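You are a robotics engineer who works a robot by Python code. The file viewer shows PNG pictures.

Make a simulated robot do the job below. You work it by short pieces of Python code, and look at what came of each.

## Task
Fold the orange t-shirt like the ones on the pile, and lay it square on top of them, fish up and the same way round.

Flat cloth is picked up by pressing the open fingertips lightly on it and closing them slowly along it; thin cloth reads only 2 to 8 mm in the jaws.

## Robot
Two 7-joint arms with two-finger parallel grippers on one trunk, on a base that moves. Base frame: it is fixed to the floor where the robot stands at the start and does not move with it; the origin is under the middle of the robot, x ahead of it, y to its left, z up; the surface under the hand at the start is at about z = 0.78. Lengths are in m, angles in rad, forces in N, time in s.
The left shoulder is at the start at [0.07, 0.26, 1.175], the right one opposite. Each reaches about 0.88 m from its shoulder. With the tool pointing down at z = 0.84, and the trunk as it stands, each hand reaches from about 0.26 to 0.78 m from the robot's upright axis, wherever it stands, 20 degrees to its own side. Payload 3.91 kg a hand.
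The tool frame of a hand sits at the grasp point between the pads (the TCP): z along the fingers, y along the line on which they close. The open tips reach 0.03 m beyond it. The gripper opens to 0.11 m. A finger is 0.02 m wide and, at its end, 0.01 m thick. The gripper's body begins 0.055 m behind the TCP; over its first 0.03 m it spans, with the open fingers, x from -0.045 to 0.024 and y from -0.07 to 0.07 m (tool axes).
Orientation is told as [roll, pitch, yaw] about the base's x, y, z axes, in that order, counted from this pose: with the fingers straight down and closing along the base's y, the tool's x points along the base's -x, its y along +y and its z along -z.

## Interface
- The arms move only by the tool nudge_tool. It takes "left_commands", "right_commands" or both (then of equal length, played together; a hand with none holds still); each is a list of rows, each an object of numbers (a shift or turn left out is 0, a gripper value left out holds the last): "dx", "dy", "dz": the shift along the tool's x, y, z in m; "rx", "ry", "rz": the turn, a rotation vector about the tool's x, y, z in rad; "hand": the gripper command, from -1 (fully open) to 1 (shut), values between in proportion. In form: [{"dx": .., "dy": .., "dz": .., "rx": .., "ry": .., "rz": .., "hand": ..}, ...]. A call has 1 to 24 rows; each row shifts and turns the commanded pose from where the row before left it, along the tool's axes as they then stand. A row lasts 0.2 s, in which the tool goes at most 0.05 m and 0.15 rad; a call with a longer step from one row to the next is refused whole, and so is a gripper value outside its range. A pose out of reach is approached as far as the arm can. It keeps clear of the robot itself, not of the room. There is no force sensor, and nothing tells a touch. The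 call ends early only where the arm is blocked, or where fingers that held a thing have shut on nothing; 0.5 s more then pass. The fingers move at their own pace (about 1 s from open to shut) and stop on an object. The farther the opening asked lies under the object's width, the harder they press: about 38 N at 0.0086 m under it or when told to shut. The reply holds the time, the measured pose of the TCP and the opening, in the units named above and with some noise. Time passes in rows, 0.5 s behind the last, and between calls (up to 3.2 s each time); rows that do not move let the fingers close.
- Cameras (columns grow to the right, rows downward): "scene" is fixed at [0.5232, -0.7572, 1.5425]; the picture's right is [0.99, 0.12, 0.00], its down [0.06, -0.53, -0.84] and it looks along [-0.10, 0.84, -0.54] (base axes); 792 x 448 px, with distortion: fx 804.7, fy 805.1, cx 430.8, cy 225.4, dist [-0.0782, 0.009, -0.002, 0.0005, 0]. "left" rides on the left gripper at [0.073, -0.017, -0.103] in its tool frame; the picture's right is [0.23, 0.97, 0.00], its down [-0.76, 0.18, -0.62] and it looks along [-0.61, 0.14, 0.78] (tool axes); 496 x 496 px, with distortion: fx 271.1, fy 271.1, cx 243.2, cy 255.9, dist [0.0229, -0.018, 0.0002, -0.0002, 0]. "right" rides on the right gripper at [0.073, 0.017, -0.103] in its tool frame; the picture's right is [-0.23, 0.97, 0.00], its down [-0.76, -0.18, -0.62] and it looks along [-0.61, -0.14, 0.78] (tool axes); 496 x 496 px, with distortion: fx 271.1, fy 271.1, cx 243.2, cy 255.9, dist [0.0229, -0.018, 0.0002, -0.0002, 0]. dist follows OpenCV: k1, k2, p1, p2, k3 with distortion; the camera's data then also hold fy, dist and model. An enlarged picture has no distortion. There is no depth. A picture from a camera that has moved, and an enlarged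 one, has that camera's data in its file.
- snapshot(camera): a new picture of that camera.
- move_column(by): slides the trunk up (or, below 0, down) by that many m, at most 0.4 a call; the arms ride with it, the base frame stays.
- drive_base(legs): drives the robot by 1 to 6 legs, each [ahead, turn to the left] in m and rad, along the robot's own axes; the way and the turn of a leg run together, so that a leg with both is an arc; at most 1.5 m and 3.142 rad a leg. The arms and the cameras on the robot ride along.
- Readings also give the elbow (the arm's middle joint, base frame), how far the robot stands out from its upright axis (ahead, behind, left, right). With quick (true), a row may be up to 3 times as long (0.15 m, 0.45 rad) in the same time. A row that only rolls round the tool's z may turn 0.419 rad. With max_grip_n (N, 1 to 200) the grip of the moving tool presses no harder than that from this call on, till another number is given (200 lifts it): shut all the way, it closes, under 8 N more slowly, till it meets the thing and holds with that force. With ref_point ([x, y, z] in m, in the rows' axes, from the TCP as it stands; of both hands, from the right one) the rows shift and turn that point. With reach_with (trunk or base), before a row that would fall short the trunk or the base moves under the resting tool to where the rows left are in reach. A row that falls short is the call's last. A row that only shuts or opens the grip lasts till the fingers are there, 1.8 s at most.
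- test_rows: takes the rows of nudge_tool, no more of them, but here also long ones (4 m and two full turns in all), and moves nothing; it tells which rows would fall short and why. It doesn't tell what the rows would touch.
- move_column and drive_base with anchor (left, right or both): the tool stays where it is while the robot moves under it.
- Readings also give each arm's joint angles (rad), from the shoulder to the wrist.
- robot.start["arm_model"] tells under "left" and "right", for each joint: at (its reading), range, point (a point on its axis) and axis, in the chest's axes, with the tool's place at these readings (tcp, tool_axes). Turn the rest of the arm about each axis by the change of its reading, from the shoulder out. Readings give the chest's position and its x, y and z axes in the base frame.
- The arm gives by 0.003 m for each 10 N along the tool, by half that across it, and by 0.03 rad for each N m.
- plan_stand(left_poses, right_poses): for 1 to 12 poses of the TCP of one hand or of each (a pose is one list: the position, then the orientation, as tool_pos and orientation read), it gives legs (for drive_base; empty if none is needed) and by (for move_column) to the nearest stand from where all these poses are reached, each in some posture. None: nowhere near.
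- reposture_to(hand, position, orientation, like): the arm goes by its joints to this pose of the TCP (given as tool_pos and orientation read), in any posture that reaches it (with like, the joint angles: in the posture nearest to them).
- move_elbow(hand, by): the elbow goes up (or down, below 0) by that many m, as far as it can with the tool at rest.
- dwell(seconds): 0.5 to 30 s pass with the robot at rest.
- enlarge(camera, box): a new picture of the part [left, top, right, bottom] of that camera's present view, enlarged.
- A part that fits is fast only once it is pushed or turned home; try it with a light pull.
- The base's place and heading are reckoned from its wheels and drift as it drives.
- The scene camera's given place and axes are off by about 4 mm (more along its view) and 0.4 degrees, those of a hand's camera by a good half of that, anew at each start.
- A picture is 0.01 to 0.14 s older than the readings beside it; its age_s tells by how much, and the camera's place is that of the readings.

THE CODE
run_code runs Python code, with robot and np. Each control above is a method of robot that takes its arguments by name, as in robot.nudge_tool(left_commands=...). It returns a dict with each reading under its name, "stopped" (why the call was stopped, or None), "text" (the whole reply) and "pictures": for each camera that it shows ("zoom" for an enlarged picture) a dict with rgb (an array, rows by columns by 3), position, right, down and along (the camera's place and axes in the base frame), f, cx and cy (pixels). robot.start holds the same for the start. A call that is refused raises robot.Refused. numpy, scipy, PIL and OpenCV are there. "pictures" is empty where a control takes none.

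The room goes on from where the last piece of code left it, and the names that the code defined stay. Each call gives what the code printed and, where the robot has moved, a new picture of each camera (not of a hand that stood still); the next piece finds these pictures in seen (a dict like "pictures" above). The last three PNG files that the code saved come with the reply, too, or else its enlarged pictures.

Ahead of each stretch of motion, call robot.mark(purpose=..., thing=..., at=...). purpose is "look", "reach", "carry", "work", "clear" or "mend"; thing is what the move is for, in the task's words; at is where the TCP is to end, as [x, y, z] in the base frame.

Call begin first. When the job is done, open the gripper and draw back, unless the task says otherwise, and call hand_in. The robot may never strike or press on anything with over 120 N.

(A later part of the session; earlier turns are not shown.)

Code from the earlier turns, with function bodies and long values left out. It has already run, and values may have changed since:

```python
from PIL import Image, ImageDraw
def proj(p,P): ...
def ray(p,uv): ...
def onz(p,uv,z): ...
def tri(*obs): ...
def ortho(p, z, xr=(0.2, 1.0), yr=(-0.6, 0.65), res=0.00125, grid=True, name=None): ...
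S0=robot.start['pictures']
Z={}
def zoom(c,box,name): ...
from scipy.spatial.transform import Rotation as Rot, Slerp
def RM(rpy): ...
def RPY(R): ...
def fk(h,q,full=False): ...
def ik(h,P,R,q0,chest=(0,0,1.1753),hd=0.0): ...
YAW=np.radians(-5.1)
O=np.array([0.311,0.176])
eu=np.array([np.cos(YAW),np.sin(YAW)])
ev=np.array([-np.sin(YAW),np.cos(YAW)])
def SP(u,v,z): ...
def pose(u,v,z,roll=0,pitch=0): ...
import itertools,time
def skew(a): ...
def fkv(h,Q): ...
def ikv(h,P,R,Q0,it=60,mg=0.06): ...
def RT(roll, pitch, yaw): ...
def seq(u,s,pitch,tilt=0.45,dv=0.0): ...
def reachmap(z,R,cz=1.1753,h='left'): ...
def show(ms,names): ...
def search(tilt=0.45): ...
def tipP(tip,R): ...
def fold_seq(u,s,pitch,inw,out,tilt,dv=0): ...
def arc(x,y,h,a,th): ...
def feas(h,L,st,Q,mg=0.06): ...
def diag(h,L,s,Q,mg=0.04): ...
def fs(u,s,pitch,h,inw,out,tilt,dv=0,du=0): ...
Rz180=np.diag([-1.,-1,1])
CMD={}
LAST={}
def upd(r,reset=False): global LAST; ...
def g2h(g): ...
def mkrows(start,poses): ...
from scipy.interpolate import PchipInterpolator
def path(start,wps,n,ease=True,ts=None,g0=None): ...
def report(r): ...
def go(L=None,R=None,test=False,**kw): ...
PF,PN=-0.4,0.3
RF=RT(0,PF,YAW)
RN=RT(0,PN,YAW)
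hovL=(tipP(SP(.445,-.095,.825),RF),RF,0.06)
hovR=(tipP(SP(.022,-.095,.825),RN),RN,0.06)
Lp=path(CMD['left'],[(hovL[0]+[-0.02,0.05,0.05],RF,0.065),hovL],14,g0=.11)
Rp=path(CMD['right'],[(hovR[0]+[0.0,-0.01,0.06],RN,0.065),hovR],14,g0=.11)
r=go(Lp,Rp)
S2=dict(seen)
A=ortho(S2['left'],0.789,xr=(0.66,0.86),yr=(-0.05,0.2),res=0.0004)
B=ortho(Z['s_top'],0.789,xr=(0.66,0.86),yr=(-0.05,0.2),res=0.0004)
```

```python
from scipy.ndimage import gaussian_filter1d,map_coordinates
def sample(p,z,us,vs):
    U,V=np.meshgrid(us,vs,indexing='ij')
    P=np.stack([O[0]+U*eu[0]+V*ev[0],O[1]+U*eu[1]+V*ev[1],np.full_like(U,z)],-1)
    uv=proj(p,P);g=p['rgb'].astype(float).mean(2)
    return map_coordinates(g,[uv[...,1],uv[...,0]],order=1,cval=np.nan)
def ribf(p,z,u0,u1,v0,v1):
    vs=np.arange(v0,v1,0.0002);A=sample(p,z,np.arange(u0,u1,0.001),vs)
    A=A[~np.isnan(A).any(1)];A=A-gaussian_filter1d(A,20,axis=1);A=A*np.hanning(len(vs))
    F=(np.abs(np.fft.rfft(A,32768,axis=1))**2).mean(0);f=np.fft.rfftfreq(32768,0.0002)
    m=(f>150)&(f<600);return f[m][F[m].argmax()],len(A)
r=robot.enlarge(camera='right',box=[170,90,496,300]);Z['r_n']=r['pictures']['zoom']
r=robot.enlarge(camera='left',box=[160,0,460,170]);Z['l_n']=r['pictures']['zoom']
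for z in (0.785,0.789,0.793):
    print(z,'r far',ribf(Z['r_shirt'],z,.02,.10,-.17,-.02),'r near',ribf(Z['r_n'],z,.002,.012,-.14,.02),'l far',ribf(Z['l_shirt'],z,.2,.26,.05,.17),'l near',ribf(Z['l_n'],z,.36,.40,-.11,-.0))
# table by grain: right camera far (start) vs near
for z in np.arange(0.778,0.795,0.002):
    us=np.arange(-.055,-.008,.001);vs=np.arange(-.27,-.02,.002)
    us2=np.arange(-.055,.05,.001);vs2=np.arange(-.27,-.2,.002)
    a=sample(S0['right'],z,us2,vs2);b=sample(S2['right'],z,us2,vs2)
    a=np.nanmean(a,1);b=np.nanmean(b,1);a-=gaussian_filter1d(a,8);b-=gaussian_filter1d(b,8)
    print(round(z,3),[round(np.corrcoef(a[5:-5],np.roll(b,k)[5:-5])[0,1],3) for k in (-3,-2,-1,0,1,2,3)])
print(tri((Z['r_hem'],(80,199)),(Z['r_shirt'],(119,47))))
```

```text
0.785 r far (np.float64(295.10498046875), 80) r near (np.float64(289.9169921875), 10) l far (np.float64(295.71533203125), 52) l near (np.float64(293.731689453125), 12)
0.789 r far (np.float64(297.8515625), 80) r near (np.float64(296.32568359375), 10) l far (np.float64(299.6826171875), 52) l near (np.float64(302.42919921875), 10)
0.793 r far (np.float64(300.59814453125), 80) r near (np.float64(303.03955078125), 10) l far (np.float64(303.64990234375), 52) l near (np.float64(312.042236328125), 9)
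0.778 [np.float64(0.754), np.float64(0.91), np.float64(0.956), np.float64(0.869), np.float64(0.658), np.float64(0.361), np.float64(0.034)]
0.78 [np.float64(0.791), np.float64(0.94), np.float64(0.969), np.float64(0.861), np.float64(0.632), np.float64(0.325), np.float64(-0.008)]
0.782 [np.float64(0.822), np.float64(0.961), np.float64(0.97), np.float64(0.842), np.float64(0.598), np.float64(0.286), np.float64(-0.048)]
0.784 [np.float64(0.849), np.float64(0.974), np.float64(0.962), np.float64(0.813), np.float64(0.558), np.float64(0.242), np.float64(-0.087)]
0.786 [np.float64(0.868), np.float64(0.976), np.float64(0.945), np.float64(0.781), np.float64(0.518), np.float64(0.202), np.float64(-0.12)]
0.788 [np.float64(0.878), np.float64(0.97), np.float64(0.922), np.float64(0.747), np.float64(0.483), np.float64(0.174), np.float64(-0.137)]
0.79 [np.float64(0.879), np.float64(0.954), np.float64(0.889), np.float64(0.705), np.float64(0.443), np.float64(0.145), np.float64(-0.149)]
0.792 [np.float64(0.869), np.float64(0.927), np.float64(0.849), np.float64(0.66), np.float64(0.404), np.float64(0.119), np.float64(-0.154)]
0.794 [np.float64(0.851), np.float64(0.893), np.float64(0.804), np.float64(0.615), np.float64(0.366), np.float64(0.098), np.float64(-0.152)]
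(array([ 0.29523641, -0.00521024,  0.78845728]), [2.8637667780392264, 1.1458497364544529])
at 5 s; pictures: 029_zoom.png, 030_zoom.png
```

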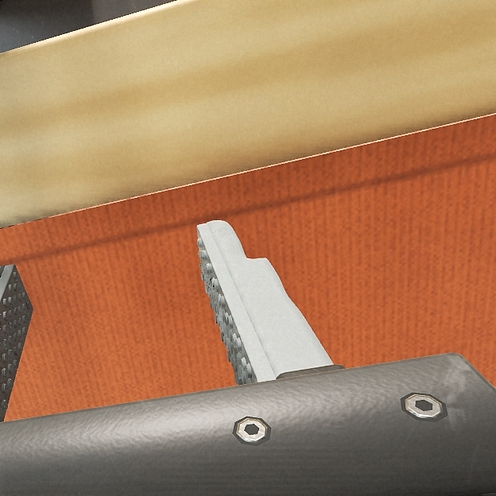

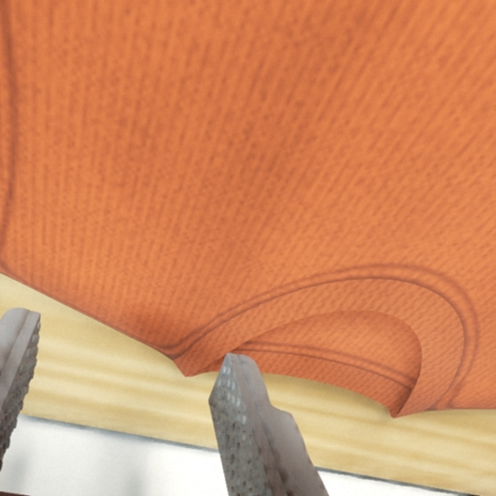

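```python
uF,vF,uN,vN=.451,-.098,.017,-.094
robot.mark(purpose='reach',thing='orange t-shirt, right fold line at shoulder and hem',at=[float(x) for x in tipP(SP(uF,vF,.787),RF)])
r=go(path(CMD['left'],[(tipP(SP(uF,vF,.795),RF),RF)],4),path(CMD['right'],[(tipP(SP(uN,vN,.794),RN),RN)],4))
def lag(h): return LAST[h+'_tool_pos'][2]-CMD[h][0][2]
b={h:lag(h) for h in CMD}
for k in range(4):
    st_={h:(0.003 if lag(h)-b[h]<0.0012 else 0) for h in CMD}
    if not any(st_.values()): break
    r=go([(CMD['left'][0]-[0,0,st_['left']],RF)],[(CMD['right'][0]-[0,0,st_['right']],RN)])
    print({h:(round(CMD[h][0][2]+0.03*CMD[h][1][2,2],4),round(lag(h)-b[h],4)) for h in CMD})
```

```text
t 6.4 stopped None chest [0.0611, 0.0024, 1.1759]
  left [0.7412, 0.0399, 0.8209] err [ 0.0013  0.0006 -0.0017] [0.004, -0.398, -0.089] gap 0.059 q [1.527, -0.154, -2.028, 0.878, -0.956, -0.079, 2.522]
  right [0.3304, 0.0806, 0.8222] err [ 0.002   0.0005 -0.0005] [-0.005, 0.304, -0.091] gap 0.0616 q [1.578, -0.204, -1.96, 1.908, -1.011, 0.12, -2.463]
t 7.1 stopped None chest [0.0609, 0.0022, 1.1759]
  left [0.7413, 0.0397, 0.8181] err [ 0.0014  0.0004 -0.0015] [0.004, -0.398, -0.089] gap 0.059 q [1.52, -0.155, -2.03, 0.871, -0.951, -0.08, 2.519]
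  right [0.33, 0.0803, 0.819] err [ 0.0016  0.0002 -0.0007] [-0.005, 0.304, -0.092] gap 0.0616 q [1.571, -0.206, -1.965, 1.904, -1.009, 0.115, -2.466]
{'left': (np.float64(0.792), np.float64(0.0002)), 'right': (np.float64(0.791), np.float64(-0.0002))}
t 7.9 stopped None chest [0.0609, 0.0022, 1.1759]
  left [0.7413, 0.0397, 0.815] err [ 0.0014  0.0004 -0.0016] [0.004, -0.398, -0.089] gap 0.059 q [1.515, -0.157, -2.032, 0.864, -0.948, -0.08, 2.515]
  right [0.3301, 0.0804, 0.8156] err [ 0.0017  0.0003 -0.0011] [-0.005, 0.305, -0.093] gap 0.0576 q [1.564, -0.206, -1.972, 1.897, -1.007, 0.112, -2.471]
{'left': (np.float64(0.789), np.float64(0.0001)), 'right': (np.float64(0.788), np.float64(-0.0006))}
t 8.7 stopped None chest [0.0602, 0.0022, 1.176]
  left [0.7413, 0.0398, 0.8137] err [0.0014 0.0005 0.0001] [0.004, -0.4, -0.089] gap 0.059 q [1.51, -0.157, -2.032, 0.859, -0.944, -0.082, 2.512]
  right [0.3299, 0.0805, 0.814] err [0.0015 0.0004 0.0003] [-0.005, 0.305, -0.093] gap 0.0605 q [1.56, -0.206, -1.976, 1.894, -1.005, 0.11, -2.475]
{'left': (np.float64(0.786), np.float64(0.0018)), 'right': (np.float64(0.785), np.float64(0.0008))}
t 9.2 stopped None chest [0.06, 0.0018, 1.1761]
  left [0.7413, 0.0398, 0.8138] err [0.0014 0.0005 0.0002] [0.004, -0.4, -0.087] gap 0.059 q [1.51, -0.157, -2.032, 0.859, -0.944, -0.082, 2.512]
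  right [0.3298, 0.0805, 0.8136] err [0.0014 0.0004 0.0029] [-0.002, 0.305, -0.093] gap 0.0601 q [1.559, -0.206, -1.976, 1.894, -1.004, 0.108, -2.477]
{'left': (np.float64(0.786), np.float64(0.0019)), 'right': (np.float64(0.782), np.float64(0.0034))}
at 9 s; pictures: scene, right, left
```

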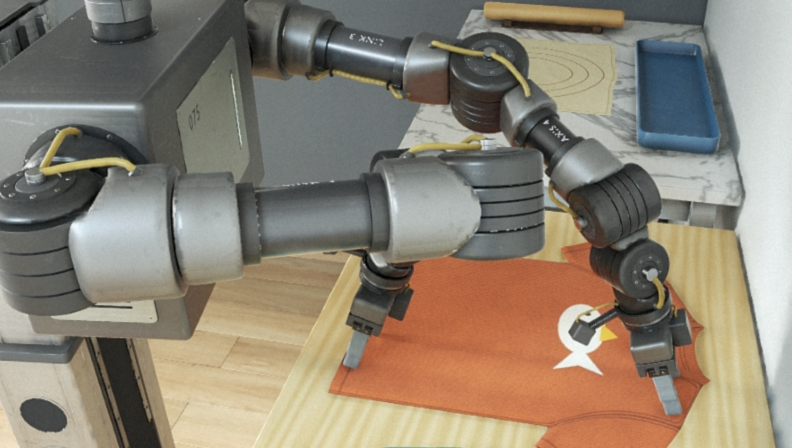

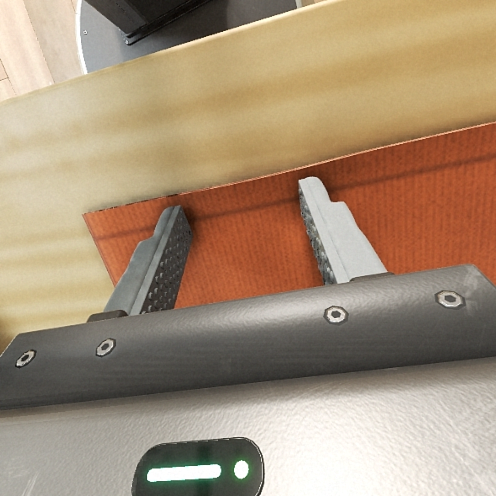

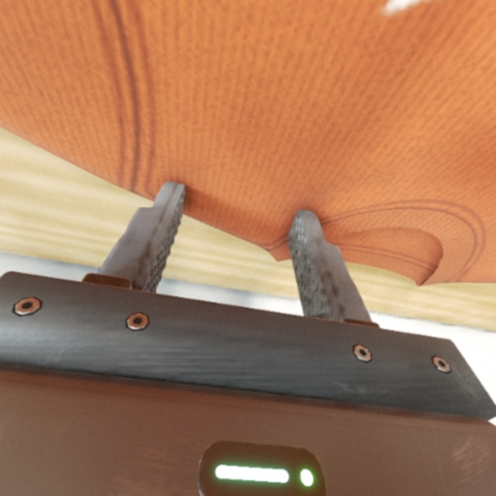

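```python
robot.mark(purpose='work',thing='orange t-shirt, pinch the right fold line',at=[float(x) for x in CMD['left'][0]])
gs=[.055,.05,.045,.04,.035,.03,.025,.02,.015,0.0]
L=[(CMD['left'][0],RF,g) for g in gs];R_=[(CMD['right'][0]+[0,0,0.001],RN,g) for g in gs]
r=go(L,R_)
zoom('right',[140,110,340,310],'z1');zoom('left',[140,100,340,300],'z2')
```

```text
t 17.8 stopped None chest [0.0599, 0.002, 1.1759]
  left [0.741, 0.0393, 0.8138] err [ 0.0011 -0.      0.0002] [0.004, -0.395, -0.096] gap 0.0068 q [1.51, -0.161, -2.032, 0.852, -0.946, -0.072, 2.499]
  right [0.3293, 0.0807, 0.8137] err [0.0009 0.0006 0.002 ] [-0.004, 0.298, -0.093] gap 0.0068 q [1.562, -0.211, -1.976, 1.897, -1.007, 0.101, -2.471]
at 18 s; pictures: scene, right, left, z1.png, z2.png
```

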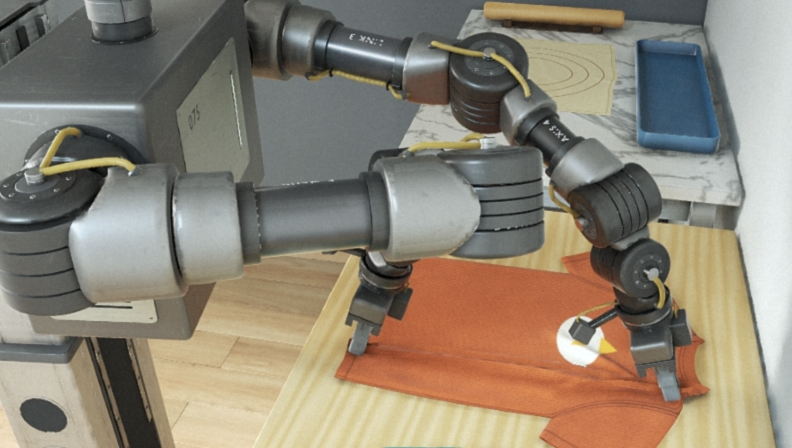

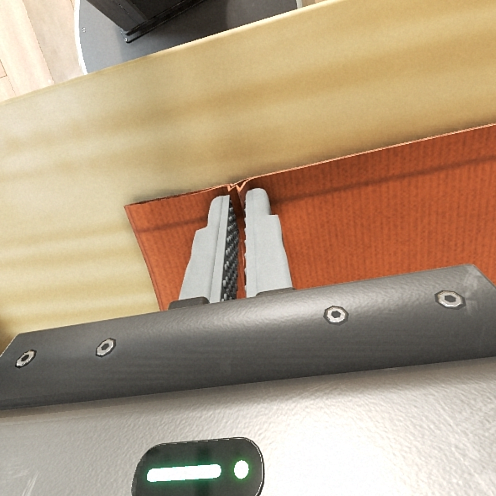

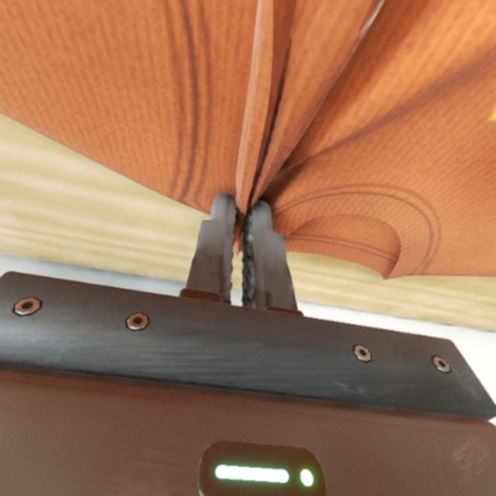

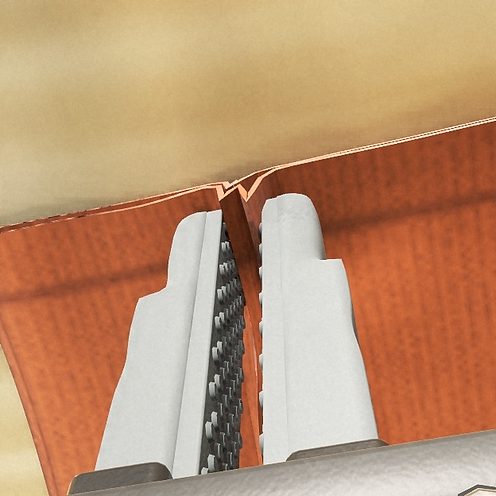

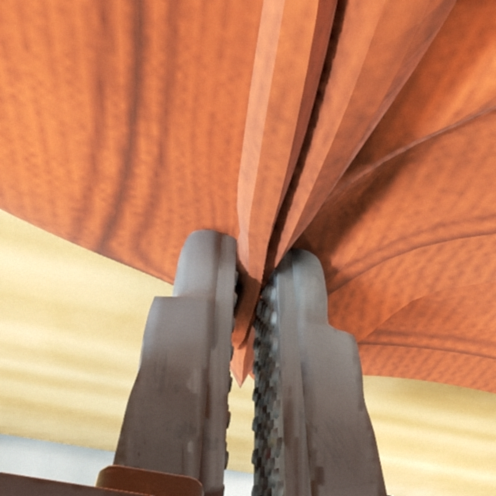

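```python
def tipof(h): return CMD[h][0]+0.03*CMD[h][1][:,2]
def toS(P): d=np.array(P[:2])-O; return np.array([d@eu,d@ev,P[2]])
n0=toS(tipof('right'));f0=toS(tipof('left'));D0=np.linalg.norm(f0-n0);print(n0,f0,D0)
def pair(n,fv,fz,D):
    return np.array([n[0]+np.sqrt(D*D-(fv-n[1])**2-(fz-n[2])**2),fv,fz])
def ez(n): t=np.arange(1,n+1)/n; return 0.4*t+0.6*t*t*(3-2*t)
L=[];R_=[]
for s in ez(12):
    sv=s**1.25
    n=n0+np.array([-0.005*s,0.085*sv,0.125*s]);f=pair(n,f0[1]+0.15*sv,f0[2]+0.19*s,D0+0.003*min(1,3*s))
    R_.append((tipP(SP(*n),RN),RN));L.append((tipP(SP(*f),RF),RF))
robot.mark(purpose='work',thing='orange t-shirt, fold the right side under',at=[float(x) for x in L[-1][0]])
t=go(L,R_,test=True)
if 'every row' in t['text']: r=go(L,R_)
```

```text
[ 0.017 -0.094  0.783] [ 0.451 -0.098  0.786] 0.4340288008876831
every row is in reach
t 20.6 stopped None chest [0.0607, 0.0025, 1.1753]
  left [0.7438, 0.1903, 1.0021] err [ 0.0022  0.0005 -0.0015] [0.0, -0.393, -0.096] gap 0.0065 q [1.857, 0.248, -1.892, 1.262, -1.157, 0.04, 2.45]
  right [0.3321, 0.1663, 0.9357] err [ 0.0011  0.0011 -0.001 ] [-0.005, 0.297, -0.093] gap 0.0065 q [1.801, -0.358, -1.735, 1.716, -1.101, 0.408, -2.412]
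at 21 s; pictures: scene, right, left
```

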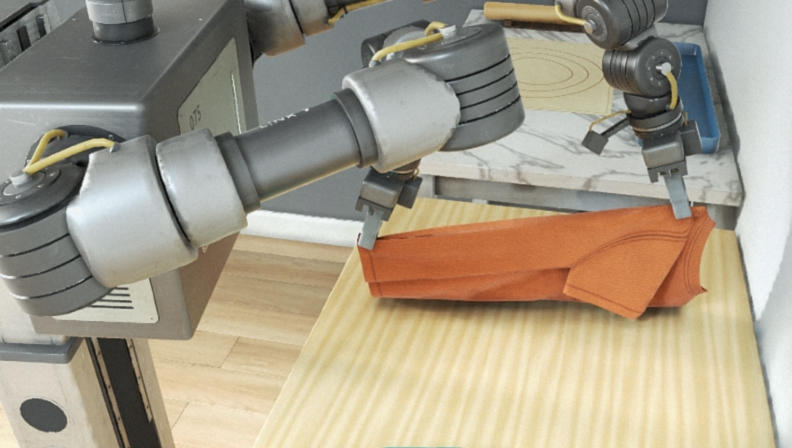

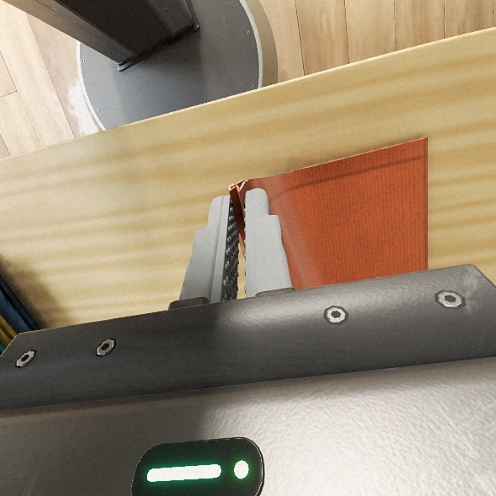

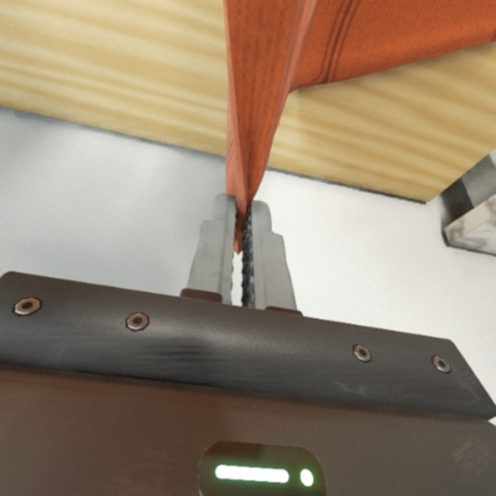

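```python
zoom('scene',[340,170,740,370],'z1')
n1=toS(tipof('right'));f1=toS(tipof('left'));print(n1,f1)
def onplane(p,uv,a,b,off=0):
    a=SP(*a);b=SP(*b);nrm=np.cross(b-a,[0,0,1.]);nrm/=np.linalg.norm(nrm)
    d=ray(p,uv);t=((a+off*nrm-p['position'])@nrm)/(d@nrm);return [np.round(toS(x),3) for x in p['position']+t[:,None]*d]
print(onplane(seen['scene'],[(636,320),(564,291),(570,268),(364,281),(470,276),(372,296),(470,299),(368,250),(683,218),(520,221)],n1,f1,0.005))
```

```text
[ 0.012 -0.009  0.908] [0.43937475 0.052      0.976     ]
[array([0.401, 0.041, 0.802]), array([0.293, 0.026, 0.85 ]), array([0.298, 0.027, 0.89 ]), array([ 0.009, -0.015,  0.854]), array([0.16 , 0.007, 0.87 ]), array([ 0.019, -0.013,  0.827]), array([0.161, 0.007, 0.829]), array([ 0.017, -0.013,  0.908]), array([0.439, 0.047, 0.978]), array([0.224, 0.016, 0.965])]
at 21 s; pictures: z1.png
```

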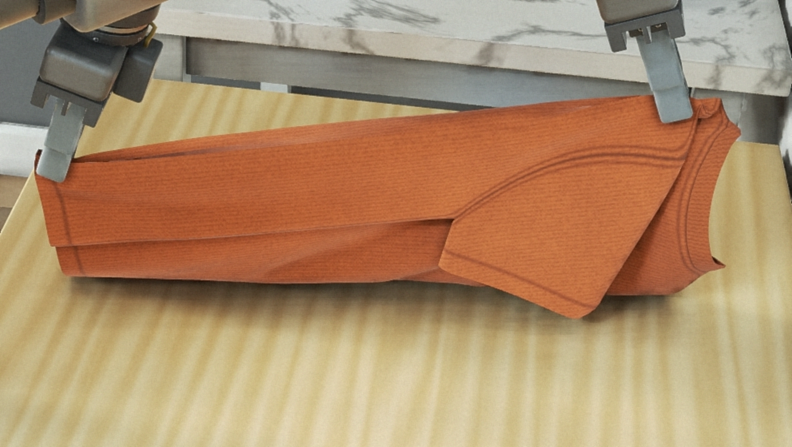

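```python
def laydown(n1,f1,vn,vf,un,zend,tilt,D,PN,PF,s,N=16,flip=np.eye(3),lead=0.1):
    Ln=[];Lf=[]
    for t in ez(N):
        sz=np.interp(t,[0,lead,0.92,1],[0,lead*1.25,0.985,1]); sv=np.interp(t,[0,lead,0.92,1],[0,lead*0.5,0.91,1])
        n=np.array([n1[0]+(un-n1[0])*t,n1[1]+(vn-n1[1])*sv,n1[2]+(zend-n1[2])*sz])
        f=pair(n,f1[1]+(vf-f1[1])*sv,f1[2]+(zend-f1[2])*sz,D)
        ro=-s*tilt*min(1,t*1.1)
        Rn=RT(ro,PN,YAW)@flip;Rf=RT(ro,PF,YAW)@flip
        Ln.append((tipP(SP(*n),Rn),Rn));Lf.append((tipP(SP(*f),Rf),Rf))
    return Ln,Lf
for vf,tl in ((-.122,.5),(-.122,.42),(-.115,.4)):
    R_,L=laydown(n1,f1,vf+.004,vf,.017,.799,tl,D0+.003,PN,PF,-1)
    t=go(L,R_,test=True)
    if 'every row' in t['text']: print(vf,tl);break
```

```text
left hand would fall short: row 14 (row 14: the arm would meet the robot's body; short by 0.005 m and 0.0 rad; no clear posture reaches the last pose from here; it does with the base 0.3 m ahead and 0.0 to the left and the trunk moved by 0.15; it does with the tool turned by [-0.367, -0.227, -0.297] rad about the base axes; with reach_with the robot looks for a place from which the rows are in reach)
left hand would fall short: row 16 (row 16: the arm would meet the robot's body; short by 0.006 m and 0.0 rad; no clear posture reaches the last pose from here; it does with the base 0.3 m ahead and 0.0 to the left and the trunk moved by 0.15; it does with the tool turned by [-0.367, -0.244, -0.279] rad about the base axes; with reach_with the robot looks for a place from which the rows are in reach)
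every row is in reach
-0.115 0.4
at 21 s; pictures: scene
```

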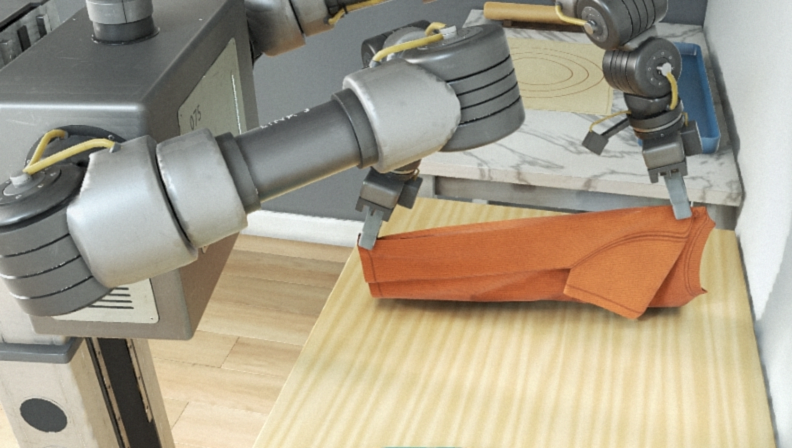

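```python
R_,_=laydown(n1,f1,-.111,-.115,.017,.799,.5,D0+.003,PN,PF,-1)
_,L=laydown(n1,f1,-.111,-.115,.017,.799,.38,D0+.003,PN,PF,-1)
t=go(L,R_,test=True)
robot.mark(purpose='work',thing='orange t-shirt, fold the right side under',at=[float(x) for x in L[-1][0]])
if 'every row' in t['text']:
    r=go(L,R_)
    zoom('scene',[300,220,740,448],'z1');zoom('right',[140,110,340,310],'z2')
```

```text
every row is in reach
t 25.0 stopped None chest [0.061, 0.0019, 1.1758]
  left [0.7415, 0.0125, 0.8227] err [ 0.0011  0.0006 -0.002 ] [0.41, -0.367, -0.251] gap 0.0061 q [1.267, -0.41, -1.131, 0.283, -0.965, -1.065, 1.557]
  right [0.3276, 0.0495, 0.8233] err [ 0.0019  0.     -0.0009] [0.517, 0.265, 0.058] gap 0.0043 q [1.393, 0.197, -1.927, 2.22, -0.749, -0.325, -2.831]
at 25 s; pictures: scene, right, left, z1.png, z2.png
```

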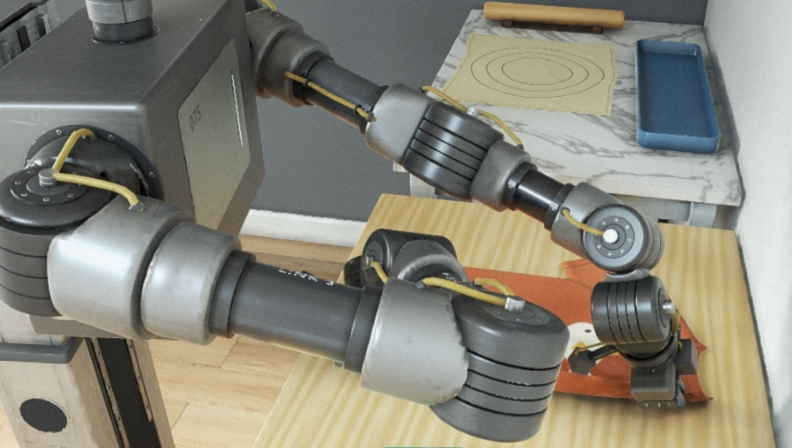

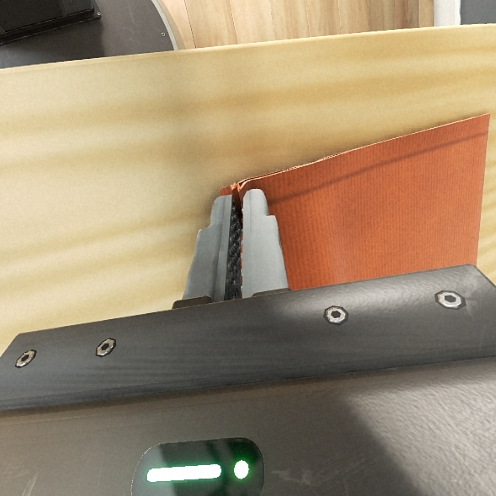

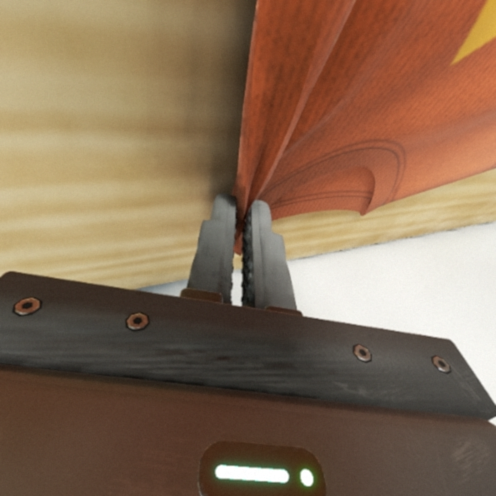

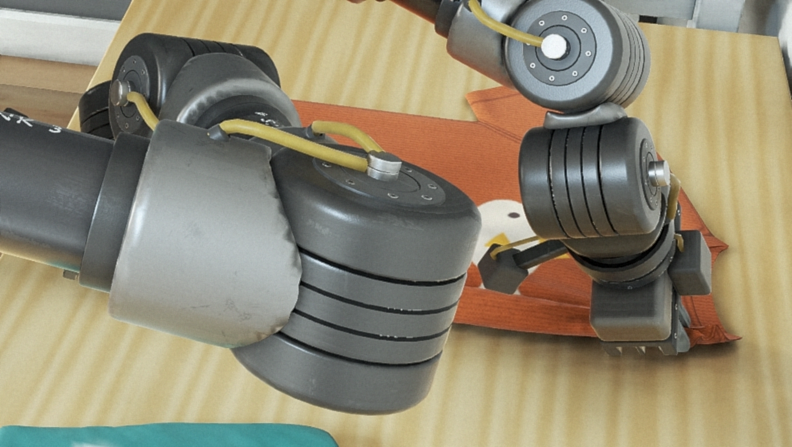

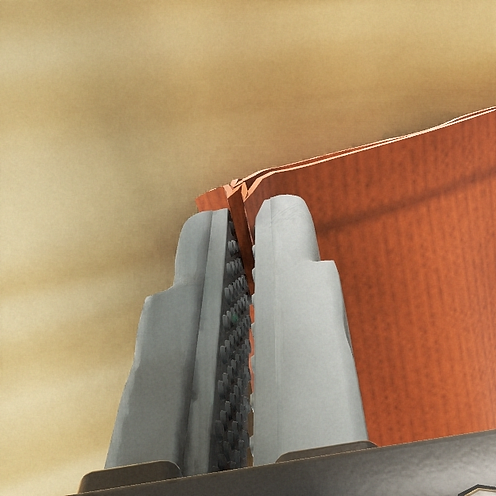

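```python
print(LAST['right_elbow'],LAST['left_elbow'])
def release(h,pitch,roll0,s,flip=np.eye(3),out=0.012,up=0.11,yaw=None):
    yaw=YAW if yaw is None else yaw
    t0=toS(tipof(h));L=[]
    for dv,dz,fr,g in ((0,0,1,.026),(0,0.002,1,.036),(.3,0.008,.95,.046),(.7,0.02,.8,.055),(1,0.04,.6,.06),(1,0.07,.35,.06),(1,up-.012,.12,.06),(1,up,0,.06)):
        R=RT(roll0*fr,pitch,yaw)@flip
        L.append((tipP(SP(t0[0],t0[1]+s*out*dv,t0[2]+dz),R),R,g))
    return L
L=release('left',PF,.38,-1,out=0.006);R_=release('right',PN,.5,-1)
t=go(L,R_,test=True)
robot.mark(purpose='clear',thing='orange t-shirt, right fold',at=[float(x) for x in L[-1][0]])
if 'every row' in t['text']:
    r=go(L,R_)
    zoom('scene',[300,220,740,448],'z1')
```

```text
[0.52, -0.272, 1.098] [0.448, 0.113, 1.0881]
every row is in reach
t 27.7 stopped None chest [0.0609, 0.0021, 1.1752]
  left [0.743, 0.0169, 0.9354] err [ 0.0022  0.0007 -0.0012] [0.002, -0.401, -0.096] gap 0.0605 q [1.328, -0.206, -0.74, 0.689, -1.454, -1.049, 1.93]
  right [0.3277, 0.0518, 0.9371] err [ 0.0019  0.0006 -0.0006] [-0.002, 0.302, -0.089] gap 0.0601 q [1.834, -0.096, -1.777, 2.138, -1.011, 0.304, -2.285]
at 28 s; pictures: scene, right, left, z1.png
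```

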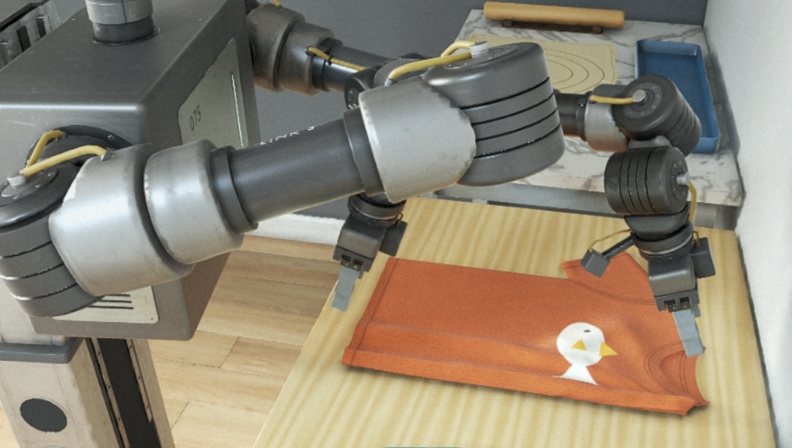

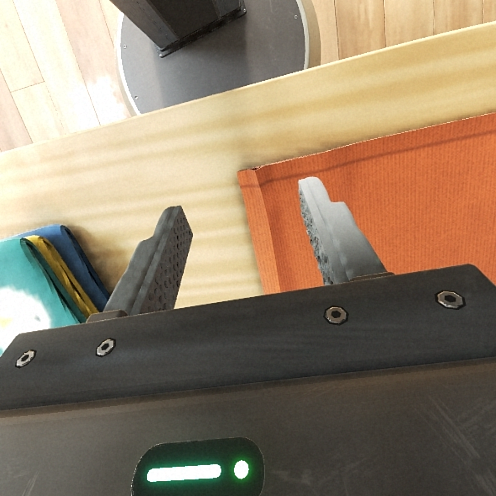

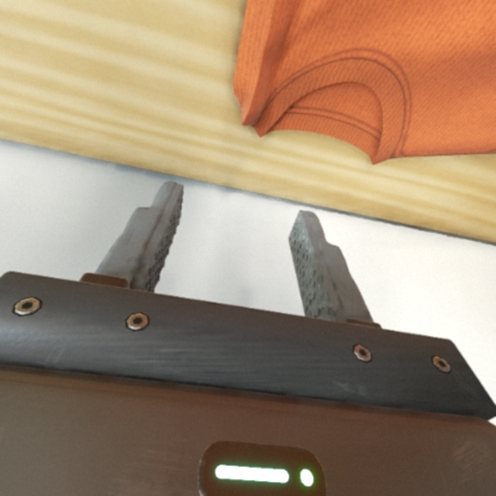

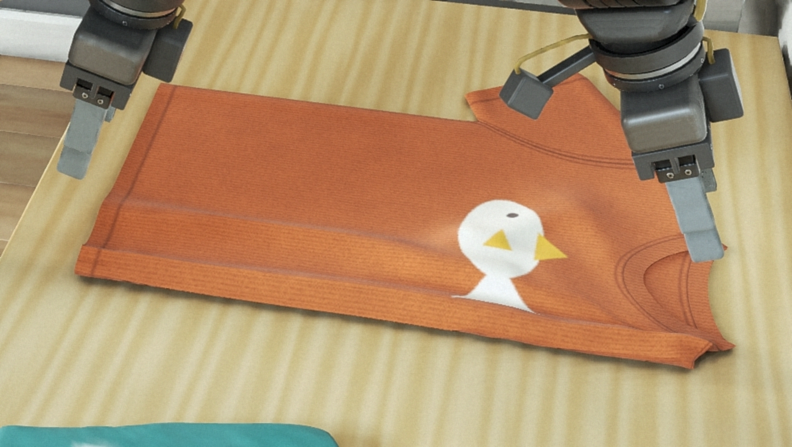

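```python
S3=dict(seen)
zoom('right',[215,140,305,230],'z2');zoom('left',[190,0,400,180],'z3')
A=ortho(Z['z1'],0.792,xr=(0.25,0.87),yr=(-0.05,0.45),res=0.0008)
B=ortho(S3['right'],0.795,xr=(0.25,0.87),yr=(-0.05,0.45),res=0.0008)
C=ortho(S3['left'],0.795,xr=(0.25,0.87),yr=(-0.05,0.45),res=0.0008)
B[:250]=C[:250]
Image.fromarray(np.hstack([A,B])).save('cmp1.png')
```

```text
at 28 s; pictures: z2.png, z3.png, cmp1.png
```

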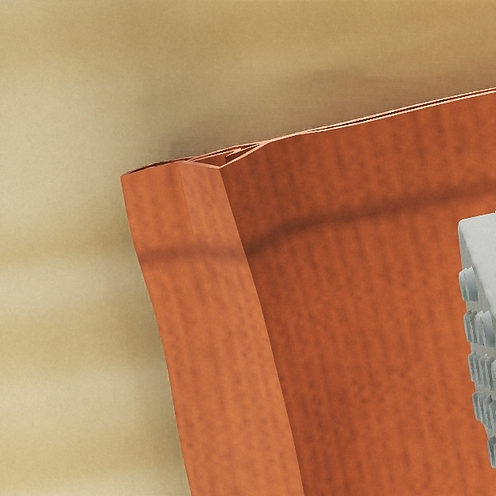

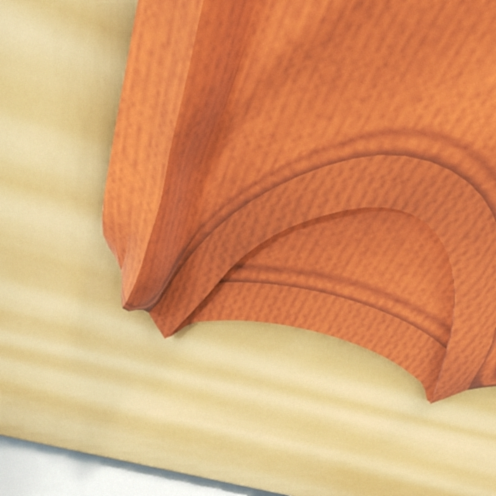

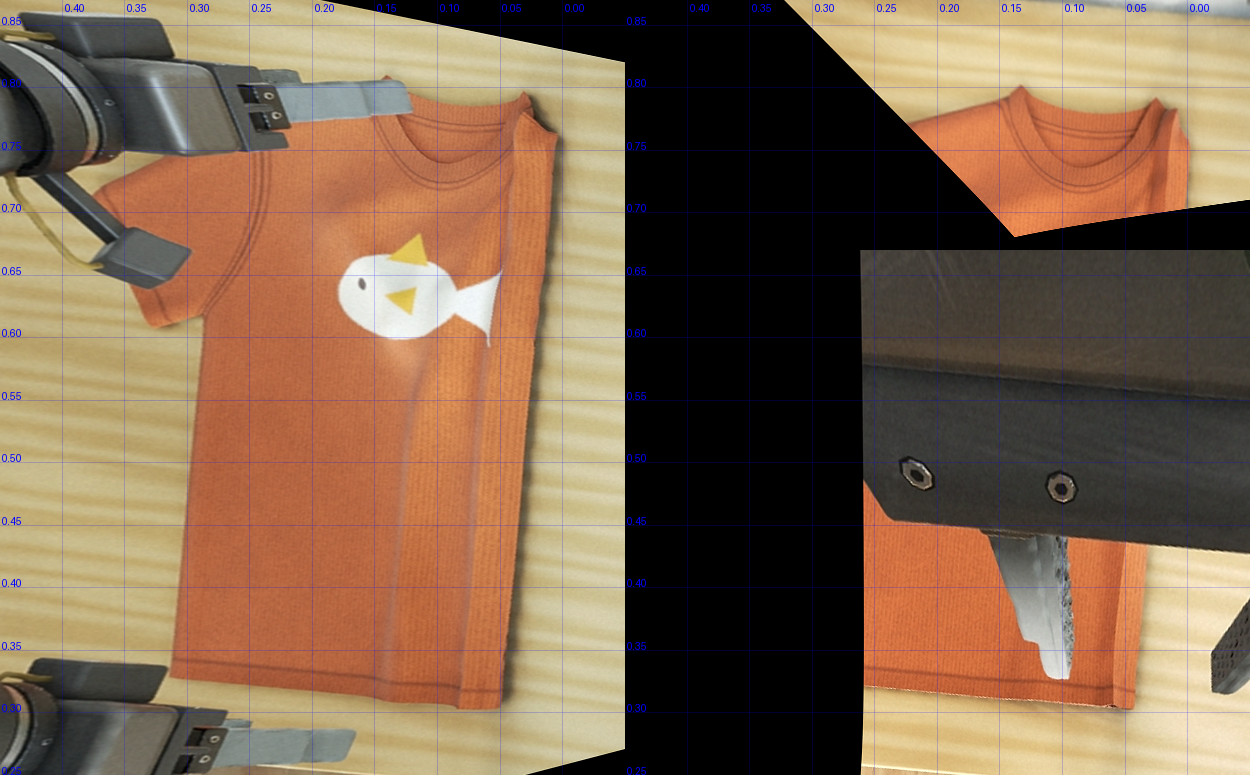

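```python
DV=-0.047
QLf=np.array([1.74,-0.11,-1.96,1.99,-1.16,0.09,-0.3]);QRf=np.array([1.69,0.36,-2.09,1.4,-1.22,-0.2,0.27])
prm=list(itertools.product((0,.02,.04),(.35,.45,.55,.65,.75)))
st=np.array([list(arc(0.06,0.002,0.07,a,t))+[1.1755] for a,t in prm])
def fl(L): return [(w[0],w[1]@Rz180) for w in L]
F={pt:feas('right',fl(fs(.45,1,pt,.195,.15,.175,.45,dv=DV,du=-.01)),st,QRf,.04)[0] for pt in (0,-.1,-.2,-.3,-.4,-.5)}
N={pt:feas('left',fl(fs(.017,1,pt,.15,.11,.135,.5,dv=DV,du=-.005)),st,QLf,.04)[0] for pt in (0,.1,.2,.3,.4)}
for i,p in enumerate(prm):
    f=[k for k in F if F[k][i]];n=[k for k in N if N[k][i]]
    print('  ',p,np.round(st[i],3),f,n)
```

```text
(0, 0.35) [0.06  0.002 0.42  1.176] [] [0, 0.1, 0.2, 0.3, 0.4]
   (0, 0.45) [0.06  0.002 0.52  1.176] [] [0, 0.1, 0.2, 0.3, 0.4]
   (0, 0.55) [0.06  0.002 0.62  1.176] [] [0, 0.1, 0.2, 0.3, 0.4]
   (0, 0.65) [0.06  0.002 0.72  1.176] [-0.5] [0, 0.1]
   (0, 0.75) [0.06  0.002 0.82  1.176] [-0.3, -0.4, -0.5] []
   (0.02, 0.35) [0.079 0.007 0.42  1.176] [] [0, 0.1, 0.2, 0.3, 0.4]
   (0.02, 0.45) [0.079 0.008 0.52  1.176] [] [0, 0.1, 0.2, 0.3, 0.4]
   (0.02, 0.55) [0.079 0.009 0.62  1.176] [] [0, 0.1, 0.2, 0.3, 0.4]
   (0.02, 0.65) [0.078 0.01  0.72  1.176] [-0.4, -0.5] [0, 0.1]
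   (0.02, 0.75) [0.078 0.01  0.82  1.176] [-0.2, -0.3, -0.4, -0.5] []
   (0.04, 0.35) [0.099 0.012 0.42  1.176] [] [0, 0.1, 0.2, 0.3, 0.4]
   (0.04, 0.45) [0.098 0.014 0.52  1.176] [] [0, 0.1, 0.2, 0.3, 0.4]
   (0.04, 0.55) [0.097 0.015 0.62  1.176] [-0.5] [0, 0.1, 0.2, 0.3, 0.4]
   (0.04, 0.65) [0.096 0.017 0.72  1.176] [-0.3, -0.4, -0.5] []
   (0.04, 0.75) [0.095 0.019 0.82  1.176] [-0.1, -0.2, -0.3, -0.4, -0.5] []
at 28 s; pictures: none, as the robot has not moved
```

```python
def RY(yaw,roll=0,pitch=0): return RM([roll,pitch,yaw])
wl=[(np.array([0.64,0.15,0.97]),RY(-1.03,0,-0.1)),(np.array([0.52,0.17,0.98]),RY(-1.98))]
wr=[(np.array([0.39,-0.11,0.98]),RY(-1.03,0,0.1)),(np.array([0.53,-0.22,0.99]),RY(-1.98))]
L=path(CMD['left'],wl,15,ease=False,ts=[0,.5,1]);R_=path(CMD['right'],wr,15,ease=False,ts=[0,.5,1])
t=go(L,R_,test=True)
robot.mark(purpose='reach',thing='orange t-shirt, left fold line at hem and shoulder',at=[0.333,0.221,0.855])
if 'every row' in t['text']:
    r=go(L,R_)
    if not r['stopped']:
        S4={c:robot.snapshot(camera=c)['pictures'][c] for c in ('scene','left','right')}
        r=robot.drive_base(legs=[[0.02,0.65]]);upd(r,True);print(r['text'])
```

```text
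every row is in reach
t 31.7 stopped None chest [0.0608, 0.0024, 1.1761]
  left [0.5217, 0.1713, 0.9786] err [ 0.0017  0.0013 -0.0014] [-0.005, 0.0, -1.986] gap 0.0605 q [1.972, 0.337, -1.918, 1.974, -1.234, 0.272, 1.131]
  right [0.532, -0.2194, 0.9888] err [ 0.002   0.0006 -0.0012] [-0.003, -0.002, -1.977] gap 0.0601 q [2.175, 0.588, -2.199, 2.135, -1.089, 0.284, -1.21]
clock: 34.5
left_tool_pos: [0.3455, 0.4228, 0.9789]
left_orientation: [-0.003, 0.0, -1.332]
left_finger_gap: 0.0605
left_joint angles: [1.972, 0.337, -1.916, 1.972, -1.234, 0.271, 1.136]
left_elbow: [0.154, 0.55, 1.31]
right_tool_pos: [0.589, 0.1173, 0.9892]
right_orientation: [-0.003, -0.002, -1.328]
right_finger_gap: 0.0601
right_joint angles: [2.176, 0.588, -2.197, 2.135, -1.089, 0.286, -1.21]
right_elbow: [0.639, -0.098, 1.348]
trunk travel left (down, up): [-0.686, 0.254]
robot x, y, heading: [0.0762, 0.0121, 0.716]
stands out: [0.53, 0.28, 0.42, 0.53]
chest position: [0.0797, 0.0098, 1.1762]
chest axes: [[0.7529, 0.6581, 0.0], [-0.6581, 0.7529, 0.0003], [0.0002, -0.0002, 1.0]]
at 35 s; pictures: scene, right, left
```

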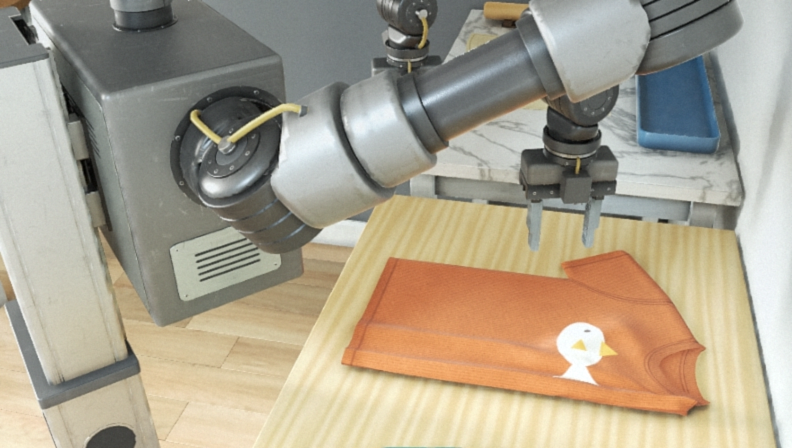

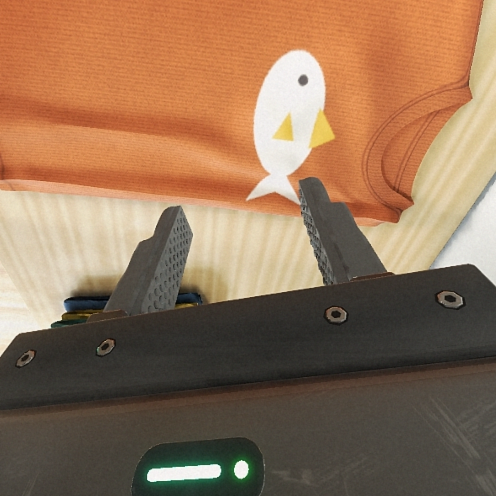

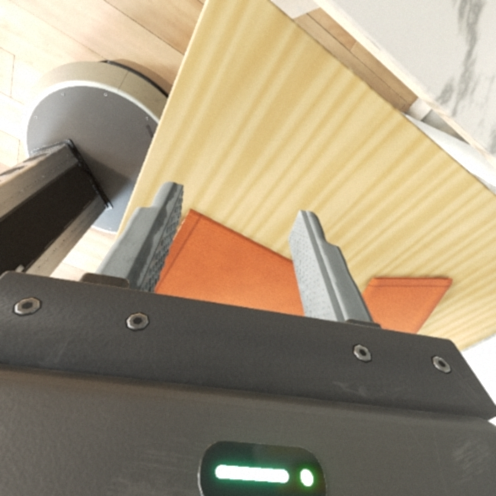

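```python
S5=dict(seen)
ims=[ortho(S5[c],0.789,xr=(0.25,0.87),yr=(-0.05,0.45),res=0.001) for c in ('scene','right','left')]
Image.fromarray(np.hstack(ims)).save('cmp1.png')
ims=[ortho(S4[c],0.85,xr=(0.2,0.65),yr=(-0.45,0.0),res=0.0008) for c in ('right',)]
Image.fromarray(np.hstack(ims)).save('cmp2.png')
for c,uv in (('scene',(390,257)),('left',(190,209))): print('hem L',c,np.round(toS(onz(S5[c],[uv],.786)[0]),4))
for c,uv in (('scene',(628,250)),('left',(452,278))): print('sleeve tip',c,np.round(toS(onz(S5[c],[uv],.788)[0]),4))
for c,uv in (('scene',(587,330)),('right',(303,80))): print('eye',c,np.round(toS(onz(S5[c],[uv],.789)[0]),4))
for c,uv in (('scene',(705,347)),('right',(472,97))): print('collar L',c,np.round(toS(onz(S5[c],[uv],.792)[0]),4))
for c,uv in (('scene',(710,404)),('right',(413,203))): print('collar R',c,np.round(toS(onz(S5[c],[uv],.795)[0]),4))
```

```text
hem L scene [0.0043 0.1474 0.786 ]
hem L left [0.0033 0.141  0.786 ]
sleeve tip scene [0.3905 0.2456 0.788 ]
sleeve tip left [0.3776 0.2421 0.788 ]
eye scene [0.3321 0.0201 0.789 ]
eye right [0.3334 0.0165 0.789 ]
collar L scene [0.4989 0.0113 0.792 ]
collar L right [0.4972 0.0203 0.792 ]
collar R scene [ 0.4964 -0.1071  0.795 ]
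collar R right [ 0.4935 -0.0919  0.795 ]
at 35 s; pictures: cmp1.png, cmp2.png
```

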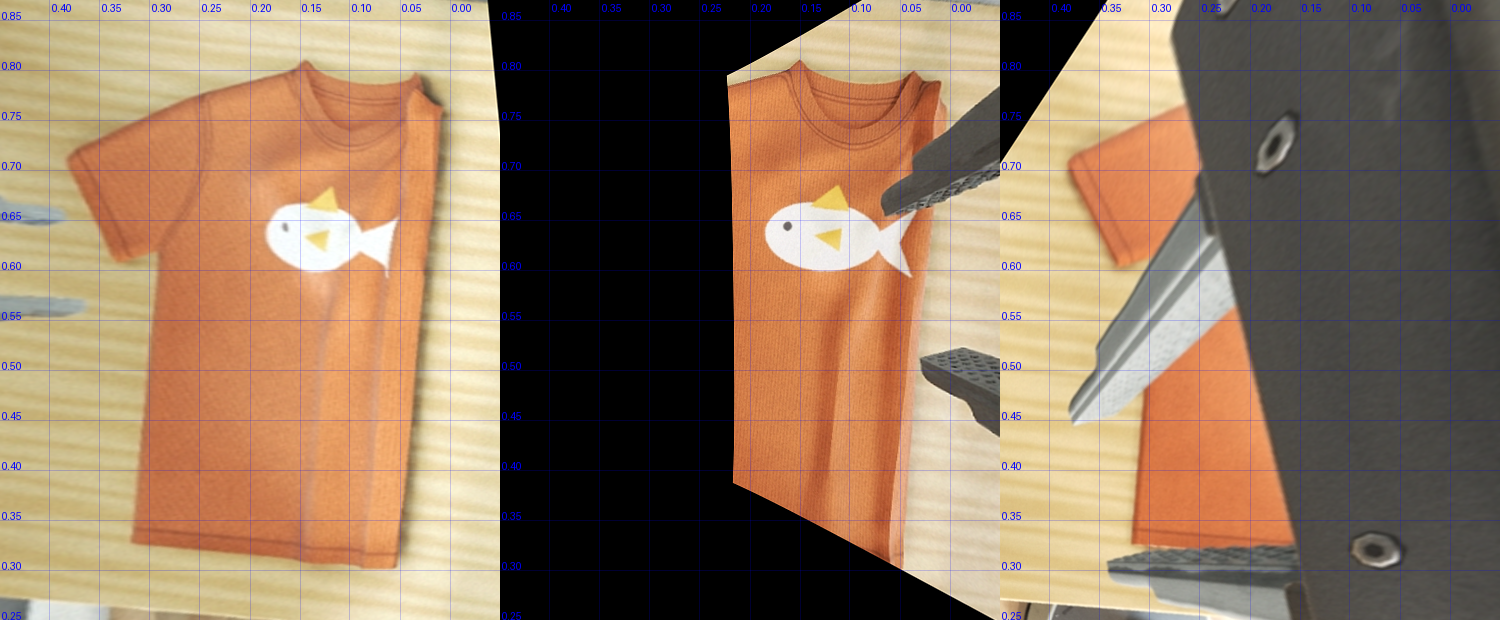

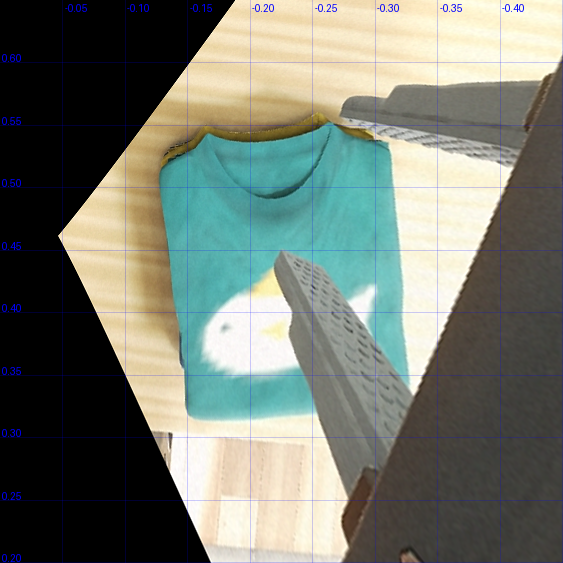

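```python
PF2,PN2=-0.4,0.0
RF2=RT(0,PF2,YAW)@Rz180;RN2=RT(0,PN2,YAW)@Rz180
uF,vF,uN,vN=.452,.053,.016,.053
G2=0.038
hovN=(tipP(SP(uN,vN,.81),RN2),RN2,G2);hovF=(tipP(SP(uF,vF,.813),RF2),RF2,G2)
def viaR(a,b,f): return Slerp([0,1],Rot.from_matrix([a,b]))(f).as_matrix()
L=path(CMD['left'],[(hovN[0]+[0,0.02,0.045],viaR(CMD['left'][1],RN2,.85),G2),hovN],18,ts=[0,.8,1],g0=.06,ease=False)
R_=path(CMD['right'],[(hovF[0]+[-0.015,-0.005,0.045],viaR(CMD['right'][1],RF2,.85),G2),hovF],18,ts=[0,.8,1],g0=.06,ease=False)
n0=np.array([uN,vN,.781]);f0=np.array([uF,vF,.785]);D0=np.linalg.norm(f0-n0)
def lift2(n0,f0,D0,N=12):
    Ln=[];Lf=[]
    for s in ez(N):
        sv=s**1.1
        n=n0+np.array([-0.003*s,-0.10*sv,0.14*s]);f=pair(n,f0[1]-0.16*sv,f0[2]+0.198*s,D0+0.003*min(1,3*s))
        Ln.append((tipP(SP(*n),RN2),RN2));Lf.append((tipP(SP(*f),RF2),RF2))
    return Ln,Lf,n,f
Ln,Lf,n1,f1=lift2(n0,f0,D0,2)
Dn,Df=laydown(n1,f1,vN+.025,vF+.025,uN,.797,.45,D0+.003,PN2,PF2,1,N=4,flip=Rz180)
t=go(L+Ln+Dn,R_+Lf+Df,test=True)
```

```text
every row is in reach
at 35 s; pictures: scene
```

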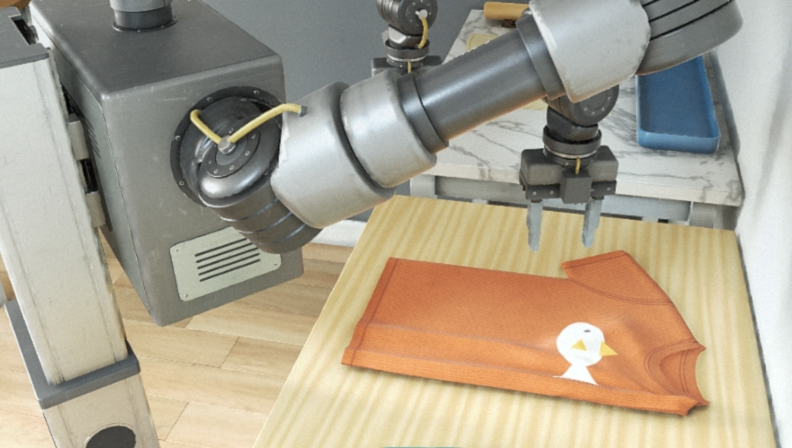

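```python
robot.mark(purpose='reach',thing='orange t-shirt, left fold line at hem and shoulder',at=[float(x) for x in hovN[0]])
r=go(L,R_)
S6=dict(seen)
A=ortho(S6['left'],0.787,xr=(0.25,0.45),yr=(0.1,0.35),res=0.0004)
B=ortho(S6['right'],0.790,xr=(0.62,0.82),yr=(0.05,0.30),res=0.0004)
Image.fromarray(np.hstack([A,B])).save('cmp1.png');print(SP(uN,vN,0),SP(uF,vF,0))
```

```text
t 38.6 stopped None chest [0.0798, 0.0103, 1.173]
  left [0.3313, 0.2278, 0.8397] err [-0.0003  0.0004 -0.0003] [-0.002, 0.0, 3.053] gap 0.0382 q [1.728, -0.154, -2.016, 2.084, -1.087, -0.086, -0.197]
  right [0.754, 0.19, 0.8404] err [-0.0003  0.0004 -0.0002] [0.0, 0.403, 3.049] gap 0.0382 q [1.712, 0.408, -2.196, 1.471, -1.14, -0.201, 0.314]
[0.33164805 0.22736787 0.        ] [0.76592196 0.18860995 0.        ]
at 39 s; pictures: scene, right, left, cmp1.png
```

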